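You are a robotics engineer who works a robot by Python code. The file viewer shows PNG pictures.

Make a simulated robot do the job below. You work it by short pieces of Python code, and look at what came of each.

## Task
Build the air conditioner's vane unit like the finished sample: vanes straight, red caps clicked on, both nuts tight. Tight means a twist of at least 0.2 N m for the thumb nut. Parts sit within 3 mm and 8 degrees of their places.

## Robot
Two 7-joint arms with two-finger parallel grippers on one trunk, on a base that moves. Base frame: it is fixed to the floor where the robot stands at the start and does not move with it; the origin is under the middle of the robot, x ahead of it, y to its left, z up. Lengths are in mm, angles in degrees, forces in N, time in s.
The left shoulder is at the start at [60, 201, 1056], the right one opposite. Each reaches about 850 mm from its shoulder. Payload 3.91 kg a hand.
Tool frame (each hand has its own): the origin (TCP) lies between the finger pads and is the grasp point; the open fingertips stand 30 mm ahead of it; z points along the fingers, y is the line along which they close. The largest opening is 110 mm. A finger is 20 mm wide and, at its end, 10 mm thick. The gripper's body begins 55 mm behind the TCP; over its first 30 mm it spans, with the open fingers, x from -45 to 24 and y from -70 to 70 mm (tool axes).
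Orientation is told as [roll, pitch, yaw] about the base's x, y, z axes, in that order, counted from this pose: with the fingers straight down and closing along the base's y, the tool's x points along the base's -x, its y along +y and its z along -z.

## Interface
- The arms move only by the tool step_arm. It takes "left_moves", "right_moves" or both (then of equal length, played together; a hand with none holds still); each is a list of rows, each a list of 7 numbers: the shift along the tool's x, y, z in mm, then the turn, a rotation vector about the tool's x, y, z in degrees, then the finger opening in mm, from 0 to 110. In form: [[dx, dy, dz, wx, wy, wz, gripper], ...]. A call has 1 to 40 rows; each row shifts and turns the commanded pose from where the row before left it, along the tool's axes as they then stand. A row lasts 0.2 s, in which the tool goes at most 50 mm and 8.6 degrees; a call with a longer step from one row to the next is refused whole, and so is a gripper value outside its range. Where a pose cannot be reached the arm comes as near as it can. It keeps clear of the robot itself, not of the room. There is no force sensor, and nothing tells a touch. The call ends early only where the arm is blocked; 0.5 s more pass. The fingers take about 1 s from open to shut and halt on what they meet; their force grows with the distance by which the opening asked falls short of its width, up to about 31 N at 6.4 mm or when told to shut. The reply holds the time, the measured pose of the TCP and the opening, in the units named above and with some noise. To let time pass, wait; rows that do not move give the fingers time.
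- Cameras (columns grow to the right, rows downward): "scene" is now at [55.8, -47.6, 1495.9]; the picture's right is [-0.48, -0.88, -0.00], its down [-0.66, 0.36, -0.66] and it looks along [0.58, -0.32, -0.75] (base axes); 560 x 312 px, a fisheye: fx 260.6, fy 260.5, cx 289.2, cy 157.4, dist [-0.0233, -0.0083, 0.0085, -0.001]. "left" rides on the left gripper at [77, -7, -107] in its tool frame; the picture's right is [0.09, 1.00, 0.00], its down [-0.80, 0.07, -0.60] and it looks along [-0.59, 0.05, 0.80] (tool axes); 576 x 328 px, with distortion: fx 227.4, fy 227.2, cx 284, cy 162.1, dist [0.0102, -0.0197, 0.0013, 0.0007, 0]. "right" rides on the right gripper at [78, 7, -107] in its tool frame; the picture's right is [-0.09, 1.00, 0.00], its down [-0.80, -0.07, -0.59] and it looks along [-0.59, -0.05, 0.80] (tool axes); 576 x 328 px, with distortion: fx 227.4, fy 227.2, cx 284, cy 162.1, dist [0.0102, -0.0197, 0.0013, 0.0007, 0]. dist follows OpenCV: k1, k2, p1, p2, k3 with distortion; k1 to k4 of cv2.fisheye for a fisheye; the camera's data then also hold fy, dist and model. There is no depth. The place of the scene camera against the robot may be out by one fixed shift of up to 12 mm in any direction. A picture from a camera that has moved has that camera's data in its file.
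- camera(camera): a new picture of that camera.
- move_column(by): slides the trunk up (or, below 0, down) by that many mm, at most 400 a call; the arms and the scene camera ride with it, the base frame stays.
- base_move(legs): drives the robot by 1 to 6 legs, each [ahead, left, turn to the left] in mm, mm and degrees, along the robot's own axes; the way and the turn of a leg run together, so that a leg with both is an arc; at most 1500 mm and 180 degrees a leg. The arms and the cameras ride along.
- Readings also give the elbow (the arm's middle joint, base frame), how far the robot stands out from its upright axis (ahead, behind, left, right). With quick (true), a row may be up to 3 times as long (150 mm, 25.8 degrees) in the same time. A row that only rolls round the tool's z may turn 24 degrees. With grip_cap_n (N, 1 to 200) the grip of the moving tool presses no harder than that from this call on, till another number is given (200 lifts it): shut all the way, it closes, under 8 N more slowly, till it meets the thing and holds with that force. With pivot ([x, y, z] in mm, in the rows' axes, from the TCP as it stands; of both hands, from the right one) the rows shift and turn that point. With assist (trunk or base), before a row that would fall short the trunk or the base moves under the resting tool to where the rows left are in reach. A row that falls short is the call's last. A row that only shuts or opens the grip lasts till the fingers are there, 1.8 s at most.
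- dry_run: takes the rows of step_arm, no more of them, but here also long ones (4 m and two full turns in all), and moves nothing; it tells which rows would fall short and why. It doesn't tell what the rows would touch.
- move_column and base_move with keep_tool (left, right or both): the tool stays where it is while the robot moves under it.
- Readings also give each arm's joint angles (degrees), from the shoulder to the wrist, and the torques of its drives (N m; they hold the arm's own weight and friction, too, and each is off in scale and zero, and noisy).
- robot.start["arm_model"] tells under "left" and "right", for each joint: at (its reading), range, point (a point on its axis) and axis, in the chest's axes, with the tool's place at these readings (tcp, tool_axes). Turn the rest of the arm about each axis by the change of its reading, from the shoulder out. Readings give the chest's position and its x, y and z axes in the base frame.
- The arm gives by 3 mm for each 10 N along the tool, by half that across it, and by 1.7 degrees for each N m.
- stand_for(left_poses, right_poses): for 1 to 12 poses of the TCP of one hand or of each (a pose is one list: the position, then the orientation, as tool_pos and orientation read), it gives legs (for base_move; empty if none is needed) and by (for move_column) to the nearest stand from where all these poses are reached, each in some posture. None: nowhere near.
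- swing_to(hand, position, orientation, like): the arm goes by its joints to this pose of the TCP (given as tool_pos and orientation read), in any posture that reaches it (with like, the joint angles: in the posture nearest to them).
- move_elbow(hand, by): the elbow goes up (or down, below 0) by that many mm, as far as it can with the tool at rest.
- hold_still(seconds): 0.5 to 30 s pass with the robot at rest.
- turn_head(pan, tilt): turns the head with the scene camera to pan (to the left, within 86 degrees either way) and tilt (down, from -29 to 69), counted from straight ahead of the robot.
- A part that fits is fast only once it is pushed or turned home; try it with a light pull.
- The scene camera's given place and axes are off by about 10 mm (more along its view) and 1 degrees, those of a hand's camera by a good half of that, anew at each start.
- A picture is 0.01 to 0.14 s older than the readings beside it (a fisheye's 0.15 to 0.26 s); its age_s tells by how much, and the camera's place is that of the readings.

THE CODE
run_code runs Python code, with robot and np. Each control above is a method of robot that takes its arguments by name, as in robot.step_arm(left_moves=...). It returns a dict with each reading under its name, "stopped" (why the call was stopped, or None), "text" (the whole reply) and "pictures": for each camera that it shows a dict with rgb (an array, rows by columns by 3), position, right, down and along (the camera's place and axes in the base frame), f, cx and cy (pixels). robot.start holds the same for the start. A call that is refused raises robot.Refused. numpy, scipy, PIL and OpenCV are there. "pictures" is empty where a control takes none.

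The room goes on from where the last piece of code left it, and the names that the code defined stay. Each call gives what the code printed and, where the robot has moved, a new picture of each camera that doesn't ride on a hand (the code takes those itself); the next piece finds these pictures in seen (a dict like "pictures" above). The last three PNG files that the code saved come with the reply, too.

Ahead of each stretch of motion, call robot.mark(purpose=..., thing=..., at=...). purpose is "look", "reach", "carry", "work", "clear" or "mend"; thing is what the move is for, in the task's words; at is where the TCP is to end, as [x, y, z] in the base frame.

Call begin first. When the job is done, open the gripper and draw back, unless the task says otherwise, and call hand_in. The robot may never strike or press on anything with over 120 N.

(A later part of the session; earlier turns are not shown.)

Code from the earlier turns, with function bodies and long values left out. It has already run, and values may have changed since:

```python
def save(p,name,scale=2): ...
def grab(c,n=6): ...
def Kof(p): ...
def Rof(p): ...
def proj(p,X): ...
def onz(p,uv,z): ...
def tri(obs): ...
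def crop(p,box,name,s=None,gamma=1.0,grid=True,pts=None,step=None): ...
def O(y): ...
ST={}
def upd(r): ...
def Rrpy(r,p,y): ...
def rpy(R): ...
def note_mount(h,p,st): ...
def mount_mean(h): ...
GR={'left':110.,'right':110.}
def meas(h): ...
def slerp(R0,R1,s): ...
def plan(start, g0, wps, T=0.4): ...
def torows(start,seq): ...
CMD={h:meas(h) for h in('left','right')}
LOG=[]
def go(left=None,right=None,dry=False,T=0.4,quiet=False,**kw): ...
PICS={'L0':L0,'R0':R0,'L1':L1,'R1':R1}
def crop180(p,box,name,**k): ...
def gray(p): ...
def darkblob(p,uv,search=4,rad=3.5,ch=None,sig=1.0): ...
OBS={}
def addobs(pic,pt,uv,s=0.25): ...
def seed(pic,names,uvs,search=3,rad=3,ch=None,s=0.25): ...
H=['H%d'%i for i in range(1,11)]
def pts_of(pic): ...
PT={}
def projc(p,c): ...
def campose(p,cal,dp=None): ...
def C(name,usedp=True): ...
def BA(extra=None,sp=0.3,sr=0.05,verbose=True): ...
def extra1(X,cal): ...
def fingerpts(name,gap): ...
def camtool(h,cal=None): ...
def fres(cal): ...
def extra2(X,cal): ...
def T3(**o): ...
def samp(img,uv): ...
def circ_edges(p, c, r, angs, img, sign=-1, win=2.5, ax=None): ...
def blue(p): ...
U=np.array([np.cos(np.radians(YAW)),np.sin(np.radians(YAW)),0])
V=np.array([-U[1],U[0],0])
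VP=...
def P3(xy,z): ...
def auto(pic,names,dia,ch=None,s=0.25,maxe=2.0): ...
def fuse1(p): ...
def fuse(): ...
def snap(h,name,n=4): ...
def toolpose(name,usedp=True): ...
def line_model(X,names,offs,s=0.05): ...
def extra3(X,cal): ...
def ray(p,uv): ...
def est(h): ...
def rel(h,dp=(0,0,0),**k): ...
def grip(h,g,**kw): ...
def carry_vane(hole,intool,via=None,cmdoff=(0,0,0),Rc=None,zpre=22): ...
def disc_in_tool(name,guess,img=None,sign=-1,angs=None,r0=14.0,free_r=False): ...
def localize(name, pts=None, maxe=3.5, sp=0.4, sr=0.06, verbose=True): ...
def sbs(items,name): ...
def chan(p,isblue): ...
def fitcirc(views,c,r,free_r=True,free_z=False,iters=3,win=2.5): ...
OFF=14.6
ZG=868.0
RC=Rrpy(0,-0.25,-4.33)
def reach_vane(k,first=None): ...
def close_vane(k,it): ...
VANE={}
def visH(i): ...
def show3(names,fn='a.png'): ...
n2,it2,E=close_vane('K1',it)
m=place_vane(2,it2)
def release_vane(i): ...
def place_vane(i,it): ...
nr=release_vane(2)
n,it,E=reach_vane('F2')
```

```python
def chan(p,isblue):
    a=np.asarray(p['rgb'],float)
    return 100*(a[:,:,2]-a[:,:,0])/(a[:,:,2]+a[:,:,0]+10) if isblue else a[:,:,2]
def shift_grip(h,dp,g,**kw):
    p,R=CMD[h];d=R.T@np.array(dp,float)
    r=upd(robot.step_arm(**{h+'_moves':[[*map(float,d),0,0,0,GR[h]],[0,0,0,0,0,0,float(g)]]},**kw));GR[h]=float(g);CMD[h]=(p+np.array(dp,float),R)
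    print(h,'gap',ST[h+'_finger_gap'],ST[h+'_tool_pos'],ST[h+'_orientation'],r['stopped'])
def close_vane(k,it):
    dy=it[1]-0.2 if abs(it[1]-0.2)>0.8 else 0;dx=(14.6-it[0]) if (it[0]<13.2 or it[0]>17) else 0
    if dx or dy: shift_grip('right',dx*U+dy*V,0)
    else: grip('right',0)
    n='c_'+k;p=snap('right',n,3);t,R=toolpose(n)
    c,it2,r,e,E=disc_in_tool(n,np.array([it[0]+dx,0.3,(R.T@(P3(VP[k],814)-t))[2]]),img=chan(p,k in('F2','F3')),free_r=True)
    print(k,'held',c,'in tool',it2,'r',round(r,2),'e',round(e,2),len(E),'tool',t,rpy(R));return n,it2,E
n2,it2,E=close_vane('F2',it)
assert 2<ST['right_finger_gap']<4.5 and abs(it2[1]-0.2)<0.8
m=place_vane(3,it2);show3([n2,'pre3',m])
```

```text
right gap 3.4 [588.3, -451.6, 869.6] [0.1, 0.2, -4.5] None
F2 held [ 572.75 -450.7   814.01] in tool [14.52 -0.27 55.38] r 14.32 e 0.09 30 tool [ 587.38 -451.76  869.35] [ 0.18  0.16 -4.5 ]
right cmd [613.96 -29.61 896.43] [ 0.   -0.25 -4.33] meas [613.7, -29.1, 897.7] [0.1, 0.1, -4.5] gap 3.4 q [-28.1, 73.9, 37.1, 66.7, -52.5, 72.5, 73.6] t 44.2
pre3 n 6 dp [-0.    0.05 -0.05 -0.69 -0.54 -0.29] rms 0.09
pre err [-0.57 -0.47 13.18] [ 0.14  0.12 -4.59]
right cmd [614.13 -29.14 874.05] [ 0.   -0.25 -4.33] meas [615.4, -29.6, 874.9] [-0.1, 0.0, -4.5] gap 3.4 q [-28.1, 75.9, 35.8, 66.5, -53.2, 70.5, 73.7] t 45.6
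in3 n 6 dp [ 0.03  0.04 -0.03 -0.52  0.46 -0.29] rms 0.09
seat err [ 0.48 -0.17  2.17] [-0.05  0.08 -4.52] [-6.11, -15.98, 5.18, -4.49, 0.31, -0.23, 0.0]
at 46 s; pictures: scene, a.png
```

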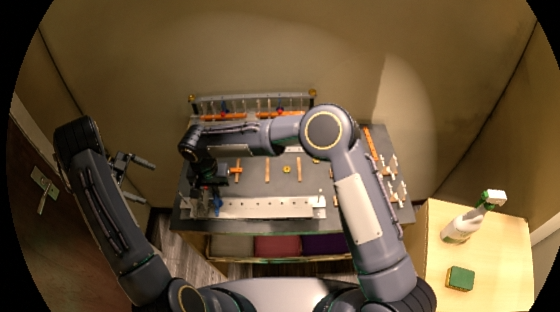

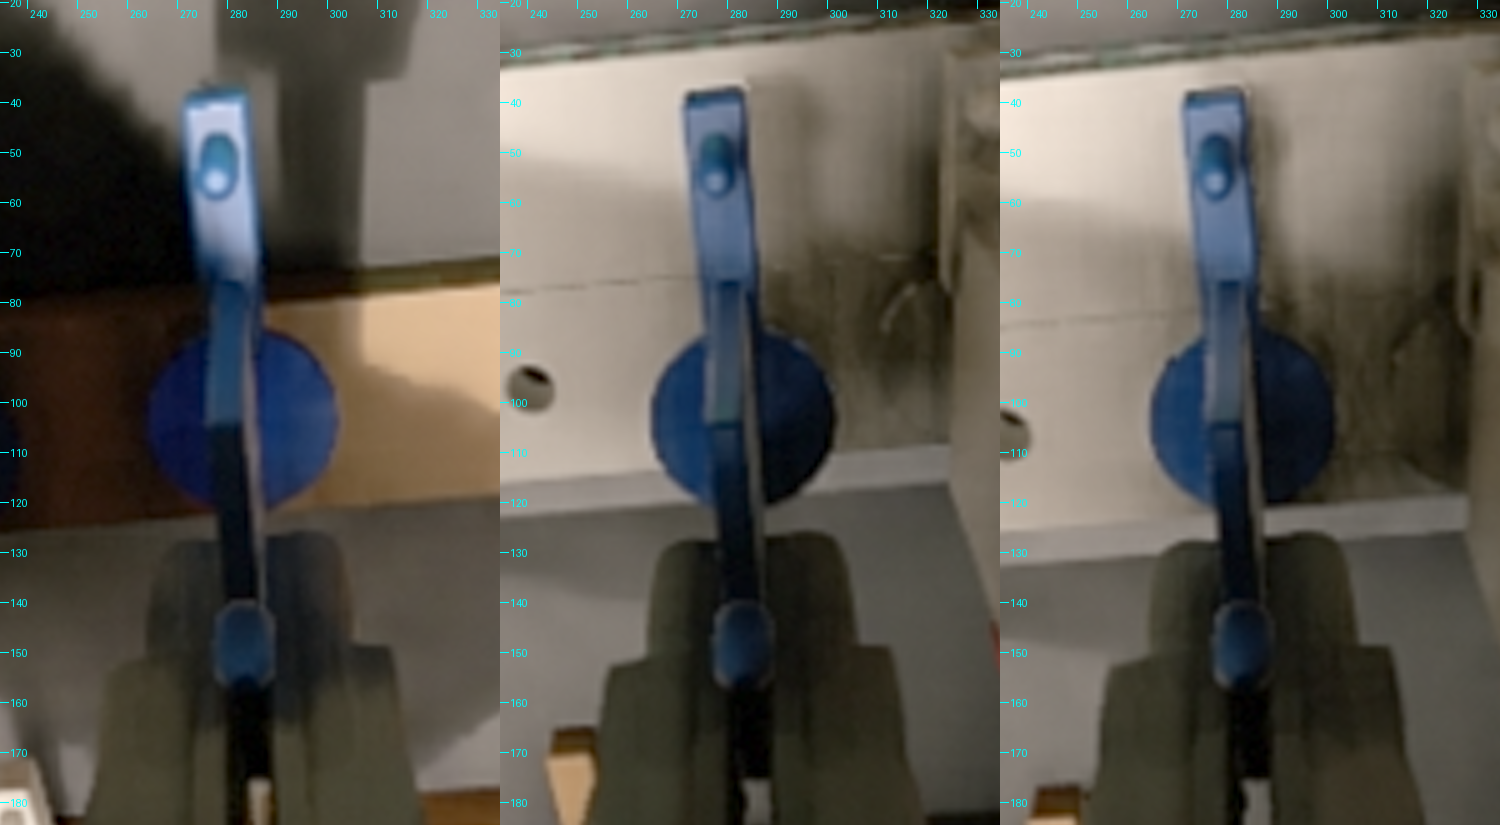

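```python
def cycle(k,i):
    n,it,E=reach_vane(k)
    assert 11<it[0]<20 and abs(it[1])<4, 'vane off'
    n2,it2,E=close_vane(k,it)
    assert 2<ST['right_finger_gap']<4.5 and abs(it2[1]-0.1)<0.9,'grip off'
    it2[1]=0.15
    m=place_vane(i,it2);assert m
    return [n2,'pre%d'%i,m]
nr=release_vane(3)
ns=cycle('K2',4);show3(ns)
```

```text
right gap 20.1 [615.2, -29.4, 875.1] [-0.2, 0.1, -4.5] None
right cmd [ 693.29 -460.18  867.5 ] [ 0.   -0.25 -4.33] meas [692.4, -458.7, 870.0] [-0.1, 0.0, -4.4] gap 20.1 q [23.6, 53.0, 36.3, 83.4, -55.8, 64.4, 31.5] t 50.5
K2 disc [ 678.31 -458.28  814.  ] in tool [14.24  0.51 54.57] r 14.14 e 0.08 30
right gap 3.2 [692.5, -458.2, 870.4] [-0.1, 0.1, -4.4] None
K2 held [ 678.88 -458.36  814.  ] in tool [14.13  0.11 55.31] r 14.14 e 0.09 30 tool [ 693.06 -459.49  869.28] [-0.06  0.1  -4.35]
right cmd [610.81 -65.89 896.36] [ 0.   -0.25 -4.33] meas [610.1, -65.6, 898.1] [-0.1, 0.0, -4.4] gap 3.2 q [-23.8, 70.0, 37.1, 74.4, -53.3, 70.1, 74.3] t 55.2
pre4 n 6 dp [ 0.03  0.04 -0.05 -0.59  0.3  -0.18] rms 0.09
pre err [-1.73  0.9  13.6 ] [-0.05  0.09 -4.44]
right cmd [612.14 -66.8  873.56] [ 0.   -0.25 -4.33] meas [612.4, -65.1, 875.9] [-0.1, 0.0, -4.4] gap 3.2 q [-23.5, 71.9, 35.6, 74.5, -54.2, 67.8, 74.4] t 56.6
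in4 n 6 dp [ 0.    0.04 -0.04 -0.54 -0.52 -0.31] rms 0.1
seat err [ 0.74 -0.05  2.74] [-0.05  0.07 -4.44] [-4.85, -15.62, 4.74, -4.06, 0.03, 0.04, -0.04]
at 57 s; pictures: scene, a.png
```

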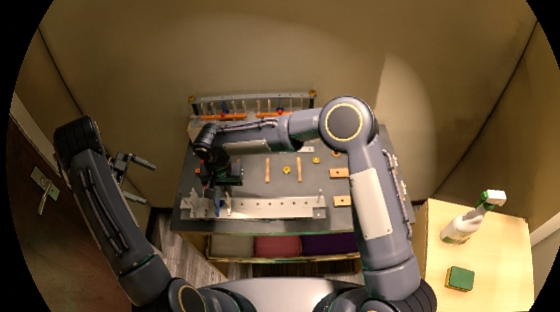

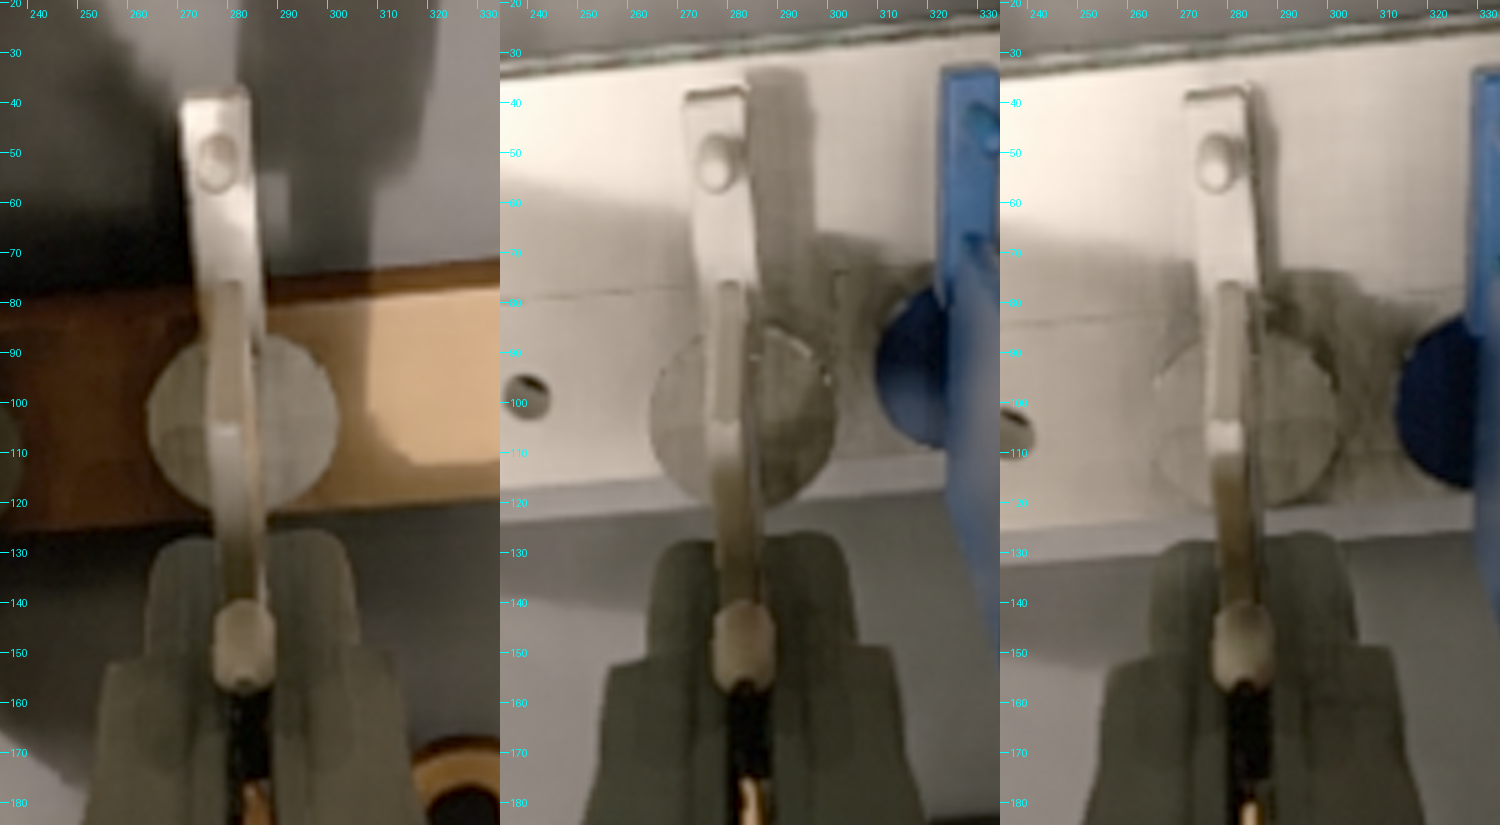

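```python
nr=release_vane(4)
print(LOG[-2]['right_joint torques'],ST['right_joint torques'])
ns=cycle('K3',5);sbs([(PICS[n],(245,20,325,185),dict(s=5,gamma=0.65)) for n in ['in4',nr]+ns[1:]],'a.png')
```

```text
right gap 20.2 [612.8, -65.3, 875.8] [-0.2, 0.1, -4.4] None
[-4.78, -16.12, 5.1, -4.09, 0.07, 0.2, -0.03] [-5.08, -16.11, 4.85, -4.04, 0.02, 0.11, 0.02]
right cmd [ 689.64 -506.89  867.5 ] [ 0.   -0.25 -4.33] meas [688.7, -507.3, 868.7] [-0.1, -0.2, -4.3] gap 20.2 q [28.2, 51.3, 35.6, 82.3, -54.4, 63.9, 24.8] t 61.6
K3 disc [ 674.71 -505.71  814.  ] in tool [14.17  0.33 54.69] r 14.11 e 0.08 30
right gap 3.5 [688.7, -506.8, 867.7] [-0.1, -0.1, -4.3] None
K3 held [ 674.99 -505.86  814.  ] in tool [13.84  0.08 54.02] r 14.05 e 0.06 30 tool [ 688.71 -506.94  868.04] [-0.03 -0.08 -4.29]
right cmd [ 607.81 -101.76  895.06] [ 0.   -0.25 -4.33] meas [606.2, -101.1, 894.8] [-0.2, -0.1, -4.3] gap 3.5 q [-19.4, 66.0, 36.8, 81.5, -53.9, 67.6, 74.3] t 66.2
pre5 n 5 dp [ 0.    0.03 -0.05 -0.46  0.   -0.02] rms 0.09
pre err [-1.89  0.17 12.13] [-0.17 -0.08 -4.34]
right cmd [ 609.29 -101.94  873.73] [ 0.   -0.25 -4.33] meas [608.0, -100.6, 877.8] [-0.1, -0.1, -4.3] gap 3.5 q [-19.3, 67.8, 35.4, 81.4, -54.9, 65.5, 74.4] t 67.7
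in5 n 5 dp [ 0.03  0.02 -0.03 -0.27 -0.17 -0.39] rms 0.09
seat err [0.52 0.05 4.92] [-0.03 -0.05 -4.32] [-4.9, -14.59, 4.84, -3.68, 0.04, 0.04, 0.01]
at 68 s; pictures: scene, a.png
```

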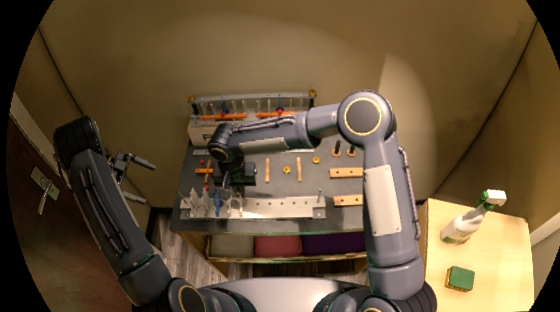

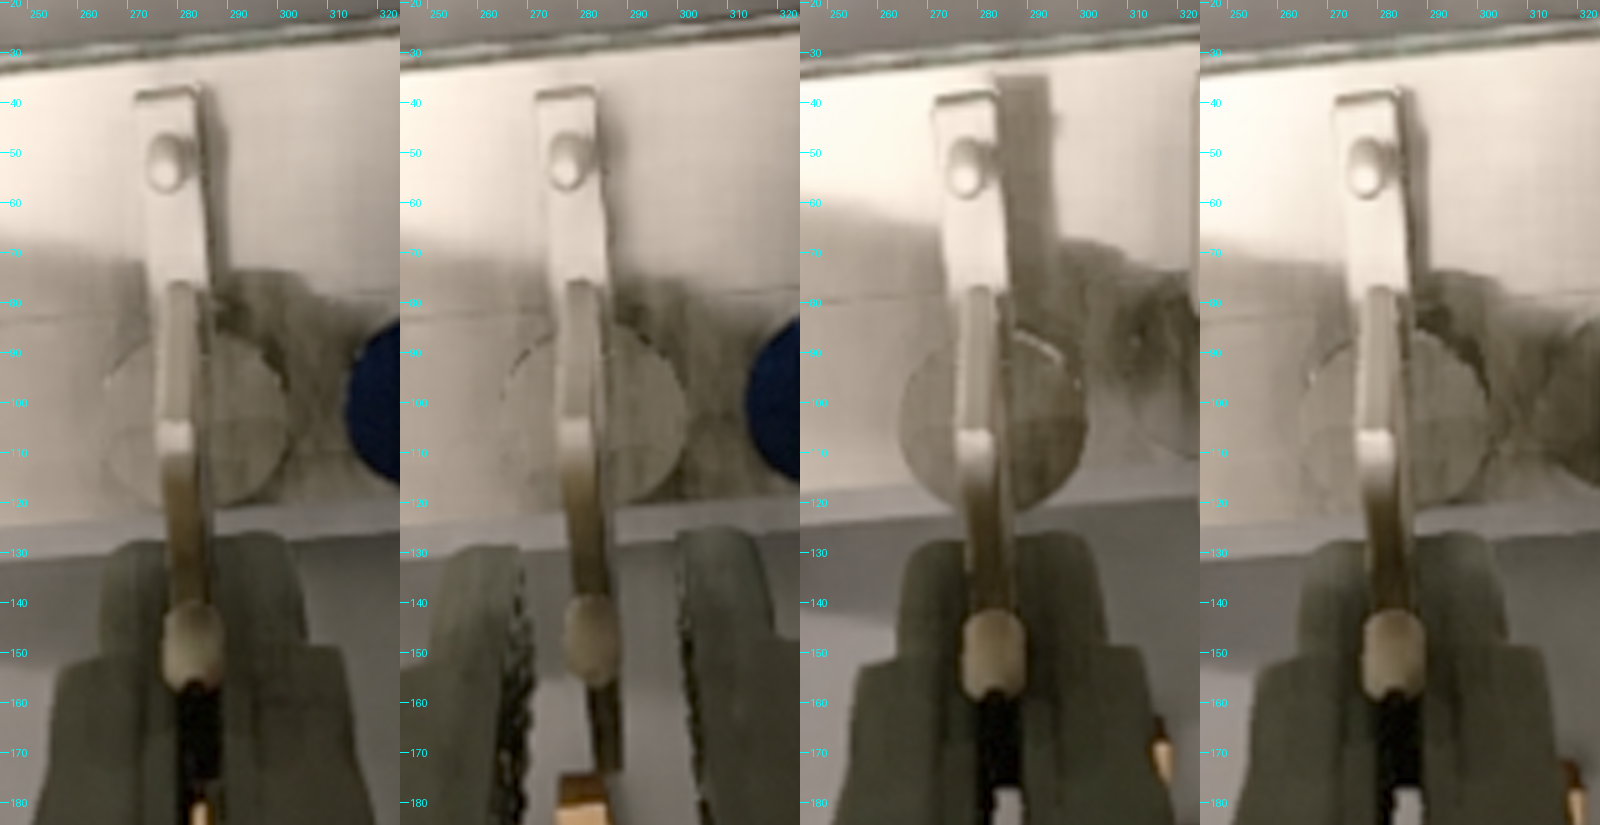

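```python
print([ (l['chest position'][2],l['right_tool_pos'][2]) for l in LOG[-8:]])
def finish_seat(i):
    e=VANE[i]['err']
    if e[2]>3.0:
        go(right=[rel('right',(-0.5*e[0],-0.5*e[1],1.8-e[2]),v=15)],T=0.2)
        m='in%db'%i;snap('right',m,3);localize(m,[(visH(i),8,None)]);t,R=toolpose(m);e=t+R@VANE[i]['it']-PT['H%d'%i];VANE[i]['err']=e;print('seat err',e,ST['right_joint torques'])
    assert e[2]<3.3
finish_seat(5);nr=release_vane(5)
ns=cycle('K4',6);sbs([(PICS[n],(245,20,325,185),dict(s=5,gamma=0.65)) for n in ['in5b',nr]+ns[1:]],'a.png')
```

```text
[(1055.8, 897.7), (1055.8, 874.9), (1055.8, 870.0), (1057.0, 898.1), (1057.0, 875.9), (1055.9, 868.7), (1055.1, 894.8), (1055.1, 877.8)]
right cmd [ 609.03 -101.96  870.61] [ 0.   -0.25 -4.33] meas [608.0, -102.4, 872.9] [-0.1, -0.3, -4.3] gap 3.5 q [-19.3, 67.9, 35.1, 81.8, -55.3, 64.9, 74.7] t 68.5
in5b n 5 dp [ 0.03  0.01 -0.03 -0.12  0.79 -0.05] rms 0.1
seat err [ 0.55 -0.44  1.24] [-5.58, -14.05, 4.95, -3.03, 0.48, 0.36, -0.02]
right gap 20.1 [607.6, -100.6, 872.3] [0.0, -0.4, -4.3] None
right cmd [ 685.97 -553.91  867.5 ] [ 0.   -0.25 -4.33] meas [683.2, -553.4, 870.2] [0.0, -0.2, -4.3] gap 20.1 q [33.4, 50.9, 36.8, 79.8, -54.4, 64.8, 18.6] t 73.5
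K4 disc [ 670.98 -552.3   814.  ] in tool [14.01  0.3  55.17] r 14.1 e 0.09 30
right gap 3.1 [683.2, -553.2, 870.6] [0.0, -0.1, -4.3] None
K4 held [ 671.14 -552.54  814.  ] in tool [13.74 -0.11 55.56] r 14.04 e 0.09 30 tool [ 684.7  -553.43  869.6 ] [-0.02 -0.16 -4.31]
right cmd [ 604.07 -149.62  896.61] [ 0.   -0.25 -4.33] meas [602.6, -147.5, 897.6] [-0.1, -0.1, -4.3] gap 3.1 q [-13.6, 60.8, 36.8, 89.2, -54.3, 65.2, 73.0] t 78.1
pre6 n 4 dp [-0.03 -0.01 -0.04 -0.02 -0.37  0.33] rms 0.16
pre err [-1.68  0.43 13.57] [-0.15 -0.14 -4.33]
right cmd [ 605.36 -150.05  873.84] [ 0.   -0.25 -4.33] meas [605.6, -148.7, 885.6] [-0.1, 0.1, -4.3] gap 3.2 q [-12.9, 62.8, 37.0, 88.4, -55.8, 64.9, 73.1] t 79.5
in6 n 4 dp [ 0.01  0.04 -0.05 -0.7   0.31  0.05] rms 0.16
seat err [ 1.06  0.38 11.84] [-0.05  0.1  -4.27] [-3.05, -6.4, 1.0, -0.62, -0.01, -0.51, 0.05]
at 80 s; pictures: scene, a.png
```

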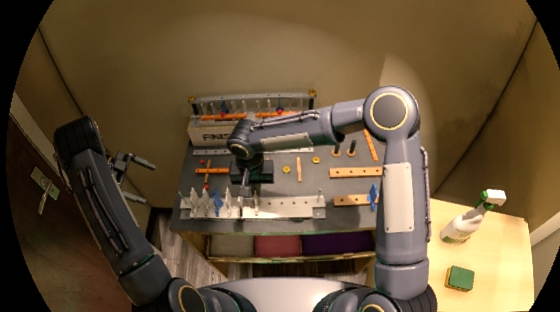

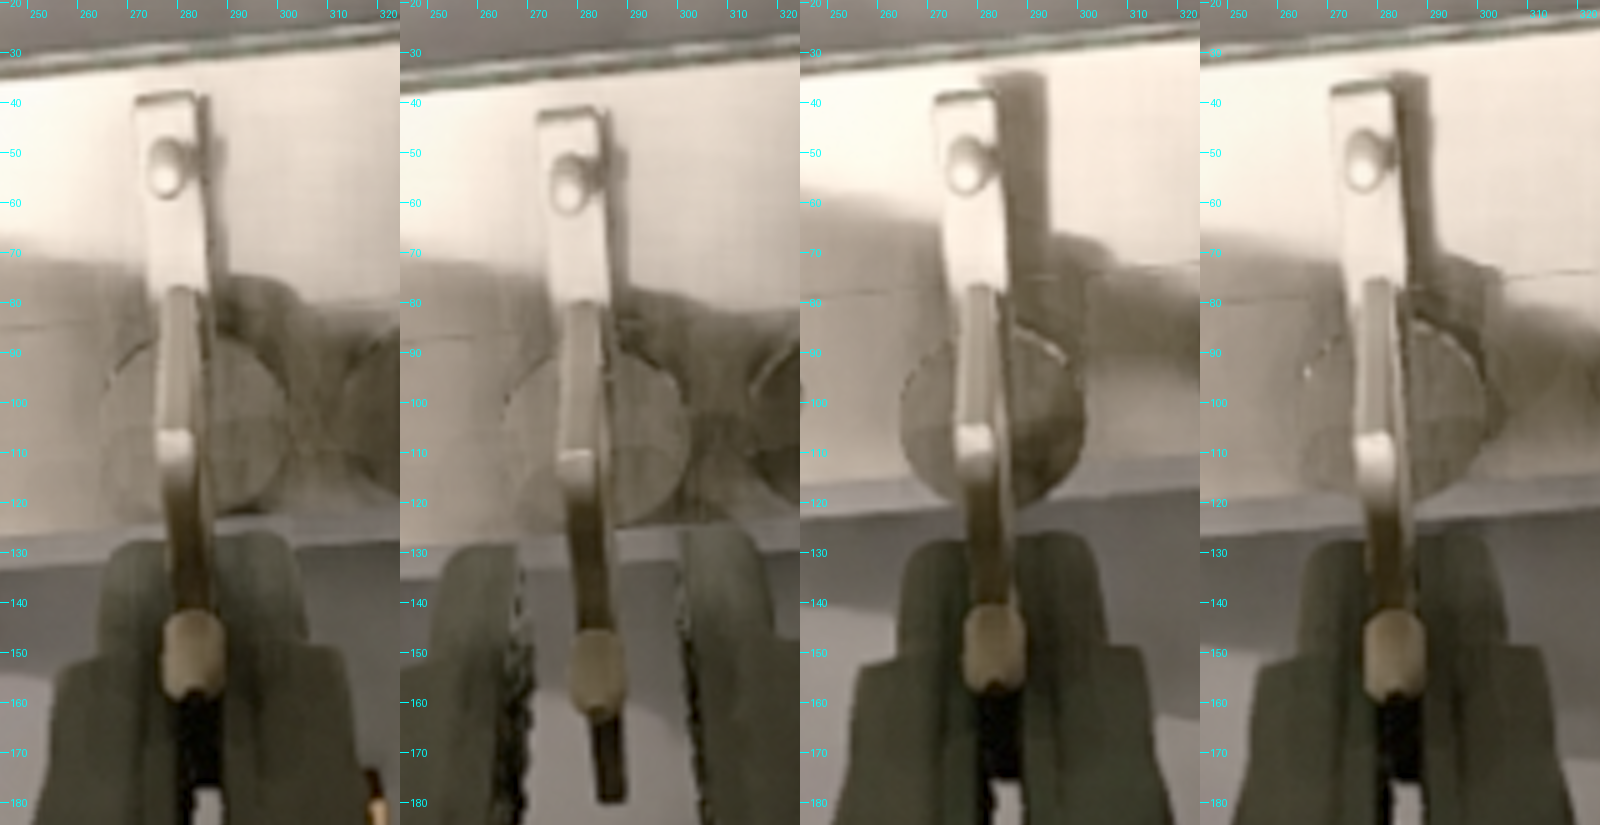

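```python
robot.mark(purpose='mend',thing='vane into hole 6',at=[605.4,-150,890])
go(right=[rel('right',(0,0,16),v=60)],T=0.2)
p=snap('right','m6',4);localize('m6',[(visH(6),8,None)]);t,R=toolpose('m6');it=VANE[6]['it']
print(t,rpy(R),t+R@it-PT['H6'])
for n in ['R5','in5','m6']:
    for hh in ['H10','H9','H8','H7']:
        if (n,hh) in OBS:
            c,r,e,E=fitcirc([(C(n),gray(PICS[n]),np.arange(0,360,15),1)],PT[hh],3.6,win=1.5);print(n,hh,c-PT[hh],round(r,2),round(e,2))
c,it2,r,e,E=disc_in_tool('m6',it,img=gray(p),sign=0,free_r=True);print(it,it2,r,e)
sbs([(PICS[n],(255,25,315,170),dict(s=7,gamma=0.65,pts=(E if n=='m6' else None))) for n in ['c_K4','pre6','in6','m6']],'a.png')
crop(p,(0,20,420,200),'b.png',s=4,gamma=0.8,pts=pts_of('m6'))
```

```text
right cmd [ 605.36 -150.05  889.84] [ 0.   -0.25 -4.33] meas [603.8, -149.2, 892.1] [0.0, -0.1, -4.3] gap 3.1 q [-13.0, 61.5, 37.1, 89.3, -55.3, 65.0, 73.3] t 80.6
m6 n 4 dp [-0.01  0.05 -0.04 -0.79 -0.39 -0.14] rms 0.1
[ 603.55 -149.96  892.3 ] [-0.09 -0.11 -4.35] [-0.41 -0.62 18.86]
R5 H10 [-0.    0.07  0.  ] 4.1 0.05
R5 H9 [0.07 0.03 0.  ] 4.1 0.06
R5 H8 [0.09 0.09 0.  ] 4.1 0.07
in5 H10 [ 0.07 -0.19  0.  ] 4.04 0.05
in5 H9 [ 0.06 -0.22  0.  ] 4.08 0.05
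in5 H8 [ 0.07 -0.14  0.  ] 4.09 0.06
in5 H7 [0.06 0.02 0.  ] 4.17 0.05
m6 H10 [ 0.1  -0.16  0.  ] 4.03 0.05
m6 H9 [ 0.12 -0.09  0.  ] 4.09 0.07
m6 H8 [0.15 0.   0.  ] 4.07 0.05
m6 H7 [ 0.21 -0.05  0.  ] 4.06 0.05
[13.74  0.15 55.56] [15.55  0.06 55.56] 14.40209180844291 0.15653478950869726
at 81 s; pictures: scene, a.png, b.png
```

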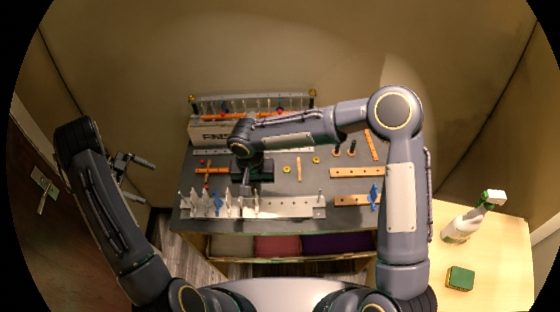

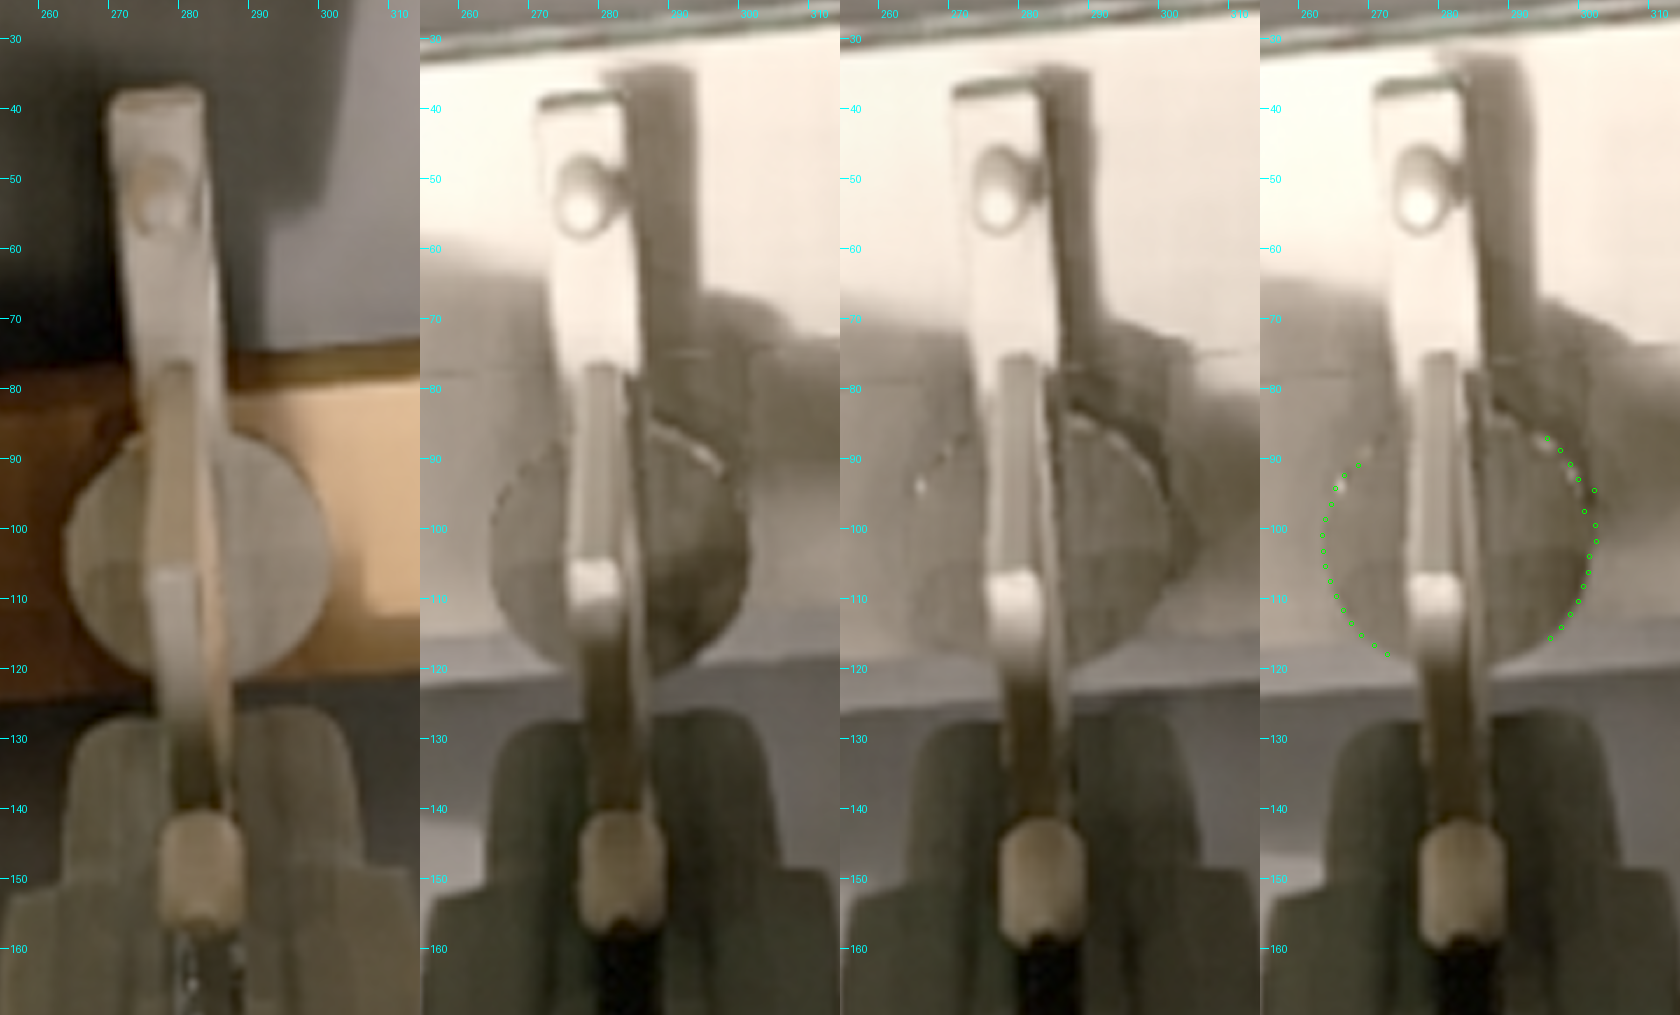

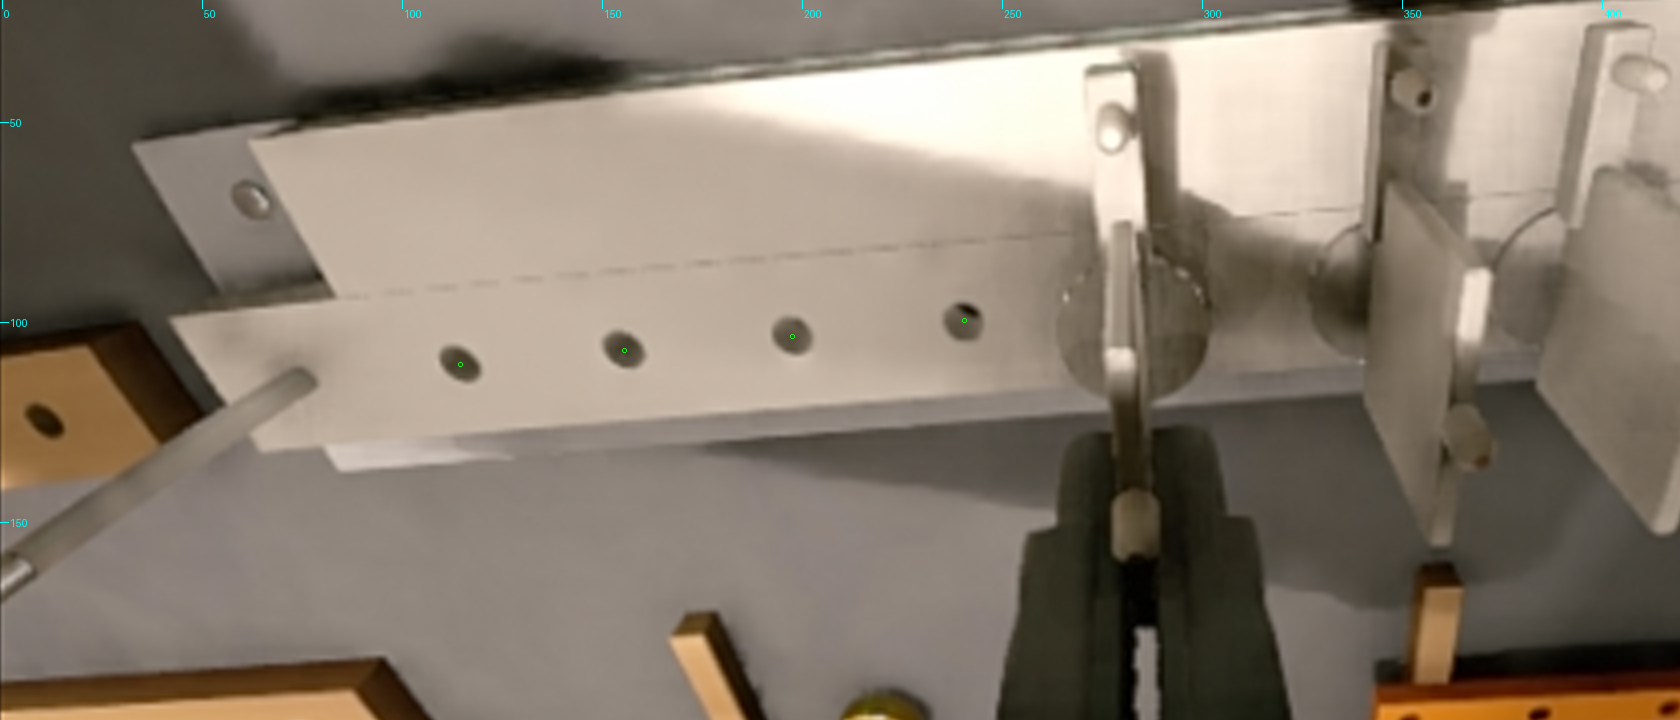

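```python
def holefit(name,names,r=4.05,s=0.15):
    p=C(name)
    for hh in names:
        if (name,hh) not in OBS: continue
        c0=onz(p,OBS[(name,hh)][0],PT[hh][2]);c,rr,e,E=fitcirc([(p,gray(p),np.arange(0,360,15),1)],c0,r,win=1.5,iters=2)
        if e<0.15 and len(E[0])>18 and abs(rr-r)<0.3: addobs(name,hh,proj(p,c),s)
def locH(name,names):
    localize(name,[(names,8,None)],verbose=False);holefit(name,names);localize(name,sp=0.5)
it=np.array([15.15,0.15,55.1]);tip=np.array([15.55,0.15,66])
Rn=Rrpy(0,-2.25,-4.33);t,R=toolpose('m6');Ra=Rn@CMD['right'][1].T@R
tg=PT['H6']+[0.2,0,6]-Ra@tip
go(right=[rel('right',tg-t,R=Rn,v=20,w=8)])
snap('right','m6b',4);locH('m6b',visH(6));t,R=toolpose('m6b');print(t,rpy(R),t+R@tip-PT['H6'])
```

```text
right cmd [ 605.44 -149.37  887.92] [ 0.   -2.25 -4.33] meas [604.5, -149.0, 890.9] [-0.2, -1.9, -4.3] gap 3.1 q [-13.7, 61.1, 36.4, 90.2, -56.7, 63.8, 74.8] t 81.4
m6b n 4 dp [-0.    0.02 -0.03 -0.75  0.2   0.27] rms 0.05
[ 603.63 -149.33  890.53] [-0.21 -1.82 -4.32] [-0.16 -0.16  6.22]
at 81 s; pictures: scene
```

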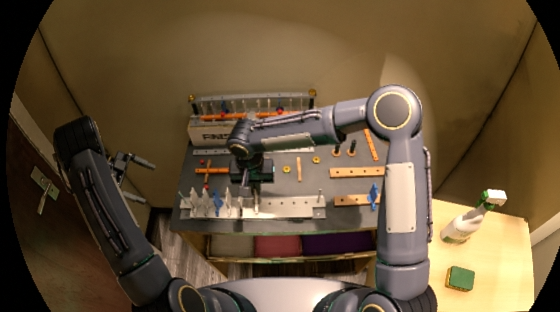

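```python
go(right=[rel('right',(0.2,0.1,-11),v=15)],T=0.2)
snap('right','m6c',4);locH('m6c',visH(6));t,R=toolpose('m6c');print(t,rpy(R),t+R@tip-PT['H6'],LOG[-2]['right_joint torques'],ST['right_joint torques'])
```

```text
right cmd [ 605.64 -149.27  876.92] [ 0.   -2.25 -4.33] meas [604.9, -149.7, 879.8] [-0.2, -1.9, -4.3] gap 3.1 q [-13.8, 62.2, 35.4, 90.2, -57.5, 62.5, 75.1] t 82.7
m6c n 4 dp [ 0.01  0.03 -0.03 -0.61 -0.13 -0.31] rms 0.05
[ 604.66 -148.92  879.47] [-0.21 -1.86 -4.29] [ 0.92  0.24 -4.86] [-5.12, -14.49, 4.71, -3.86, -0.09, 0.02, 0.03] [-4.88, -13.62, 4.77, -3.81, -0.02, 0.02, 0.03]
at 83 s; pictures: scene
```

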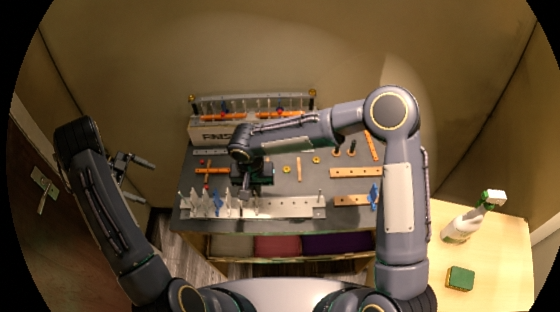

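```python
robot.mark(purpose='carry',thing='vane into hole 6',at=[605,-149,875])
go(right=[rel('right',(0,0,-4.3),v=15)],T=0.2)
snap('right','in6d',3);locH('in6d',visH(6));t,R=toolpose('in6d');e=t+R@it-PT['H6'];print(e,ST['right_joint torques']);VANE[6].update(it=it,err=e,R=R)
assert e[2]<3.3
nr=release_vane(6)
BIAS=np.array([0.5,0,0])
def place_vane(i,it):
    hole='H%d'%i;carry_vane(hole,it,cmdoff=(1.9,-0.4,-1.5),zpre=19)
    n='pre%d'%i;snap('right',n,3);locH(n,visH(i))
    t,R=toolpose(n);d=t+R@it;e=t+R@(it+[0,0,11])-PT[hole]-BIAS;print('pre err',e,rpy(R))
    if np.abs(e[:2]).max()>4: print('large error');return None
    dz=PT[hole][2]+1.8-d[2]
    go(right=[rel('right',(-e[0],-e[1],-4),v=12),rel('right',(-e[0],-e[1],dz),v=20)],T=0.2)
    m='in%d'%i;snap('right',m,3);locH(m,visH(i));t,R=toolpose(m);e=t+R@it-PT[hole];print('seat err',e,rpy(R),ST['right_joint torques'])
    VANE[i]=dict(it=it,err=e,R=R)
    return m
ns=cycle('K5',7);sbs([(PICS[n],(245,20,325,185),dict(s=5,gamma=0.65)) for n in ['in6d',nr]+ns[1:]],'a.png')
```

```text
right cmd [ 605.64 -149.27  872.62] [ 0.   -2.25 -4.33] meas [605.6, -148.1, 875.3] [-0.2, -1.9, -4.3] gap 3.1 q [-13.8, 62.6, 35.1, 90.3, -57.8, 62.0, 75.3] t 83.5
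in6d n 4 dp [-0.    0.03 -0.02 -1.   -0.15 -0.21] rms 0.04
[ 0.88 -0.12  1.58] [-4.84, -13.79, 5.0, -3.65, 0.06, 0.08, -0.01]
right gap 20.2 [605.4, -147.8, 875.1] [0.3, -1.9, -4.4] None
right cmd [ 682.69 -600.81  867.5 ] [ 0.   -0.25 -4.33] meas [682.0, -600.7, 868.6] [-0.1, 0.0, -4.2] gap 20.2 q [37.5, 51.1, 37.3, 75.6, -53.9, 66.4, 11.6] t 88.6
K5 disc [ 667.33 -599.34  814.  ] in tool [14.69  0.5  54.95] r 14.12 e 0.07 30
right gap 3.1 [680.9, -601.8, 869.1] [0.4, 0.0, -4.2] None
K5 held [ 667.11 -600.48  814.  ] in tool [14.39  0.14 54.91] r 14.06 e 0.09 30 tool [ 681.45 -602.02  868.9 ] [ 0.37  0.02 -4.19]
right cmd [ 603.71 -185.77  892.46] [ 0.   -0.25 -4.33] meas [602.1, -184.7, 895.3] [0.1, 0.0, -4.3] gap 3.1 q [-8.6, 57.7, 37.0, 93.9, -54.9, 63.4, 71.0] t 93.2
pre7 n 3 dp [-0.01  0.02 -0.02 -0.58 -0.11  0.21] rms 0.08
pre err [-1.14  0.27 11.36] [ 0.04  0.03 -4.26]
right cmd [ 604.85 -186.04  871.9 ] [ 0.   -0.25 -4.33] meas [602.5, -185.2, 875.4] [0.1, -0.1, -4.3] gap 3.1 q [-8.7, 59.7, 35.2, 94.0, -56.5, 61.0, 71.6] t 94.8
in7 n 3 dp [-0.01  0.03 -0.01 -0.54 -0.67 -0.52] rms 0.06
seat err [ 0.85 -0.27  1.62] [ 0.08 -0.07 -4.24] [-4.93, -13.7, 4.87, -3.61, -0.03, 0.05, 0.03]
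at 95 s; pictures: scene, a.png
```

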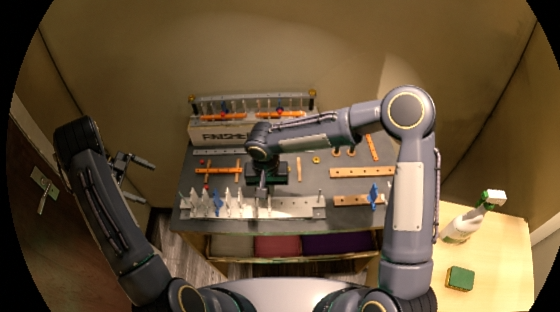

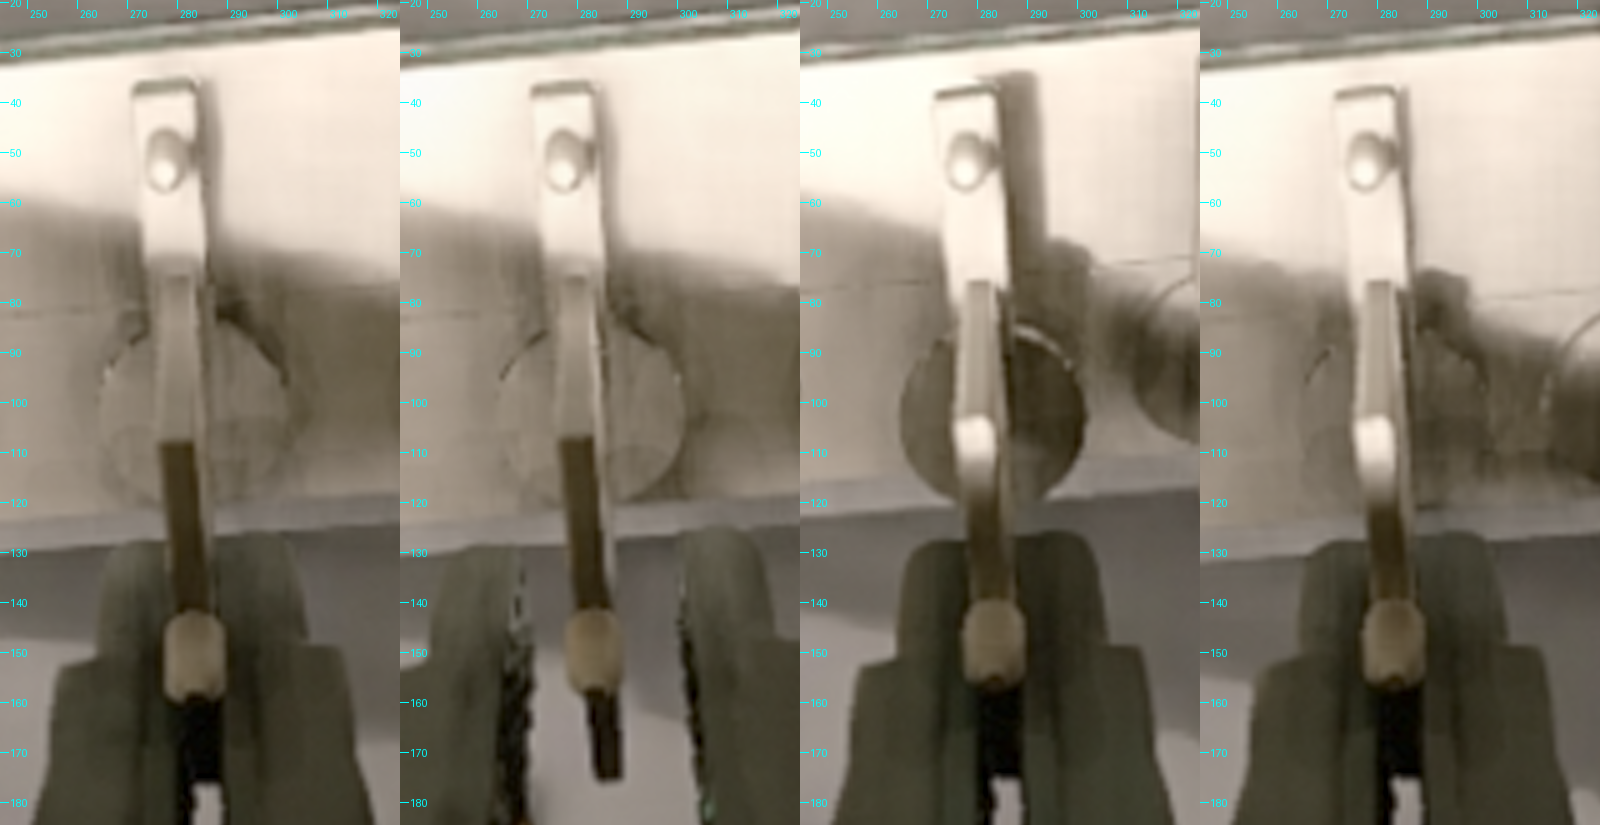

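```python
nr=release_vane(7)
VP['F3']=np.array([569.2,-497.6])
ns=cycle('F3',8);sbs([(PICS[n],(245,20,325,185),dict(s=5,gamma=0.65)) for n in [nr]+ns],'a.png')
crop(PICS['pre8'],(0,20,420,220),'b.png',s=4,gamma=0.8)
```

```text
right gap 20.1 [602.4, -185.4, 875.7] [0.1, 0.0, -4.3] None
right cmd [ 584.16 -498.74  867.5 ] [ 0.   -0.25 -4.33] meas [583.8, -498.1, 871.1] [0.1, 0.0, -4.3] gap 20.1 q [36.3, 38.9, 37.0, 107.0, -56.0, 53.7, 32.5] t 99.4
F3 disc [ 569.95 -498.47  814.  ] in tool [14.14 -0.7  56.59] r 14.19 e 0.1 30
right gap 3.3 [582.9, -500.4, 871.0] [0.1, 0.0, -4.3] None
F3 held [ 570.32 -499.43  814.  ] in tool [12.88 -0.13 56.85] r 14.23 e 0.12 30 tool [ 583.16 -500.32  870.85] [ 0.07 -0.   -4.25]
right cmd [ 599.49 -221.56  894.39] [ 0.   -0.25 -4.33] meas [599.0, -220.0, 898.8] [0.1, 0.1, -4.3] gap 3.3 q [-3.6, 54.1, 37.6, 98.2, -55.1, 62.4, 68.7] t 103.5
pre8 n 2 dp [ 0.01  0.04 -0.01 -0.8  -0.04 -0.34] rms 0.05
pre err [-0.64  0.03 12.16] [ 0.06  0.1  -4.3 ]
right cmd [ 600.13 -221.59  873.03] [ 0.   -0.25 -4.33] meas [598.3, -221.6, 875.7] [0.0, 0.0, -4.3] gap 3.3 q [-3.9, 56.2, 35.6, 98.6, -57.0, 59.8, 69.7] t 105.3
in8 n 2 dp [ 0.01  0.01  0.   -0.12  0.09 -0.21] rms 0.03
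seat err [ 0.46 -0.22  1.41] [-0.04 -0.02 -4.21] [-4.81, -13.04, 4.79, -3.59, 0.02, 0.09, 0.0]
at 105 s; pictures: scene, a.png, b.png
```

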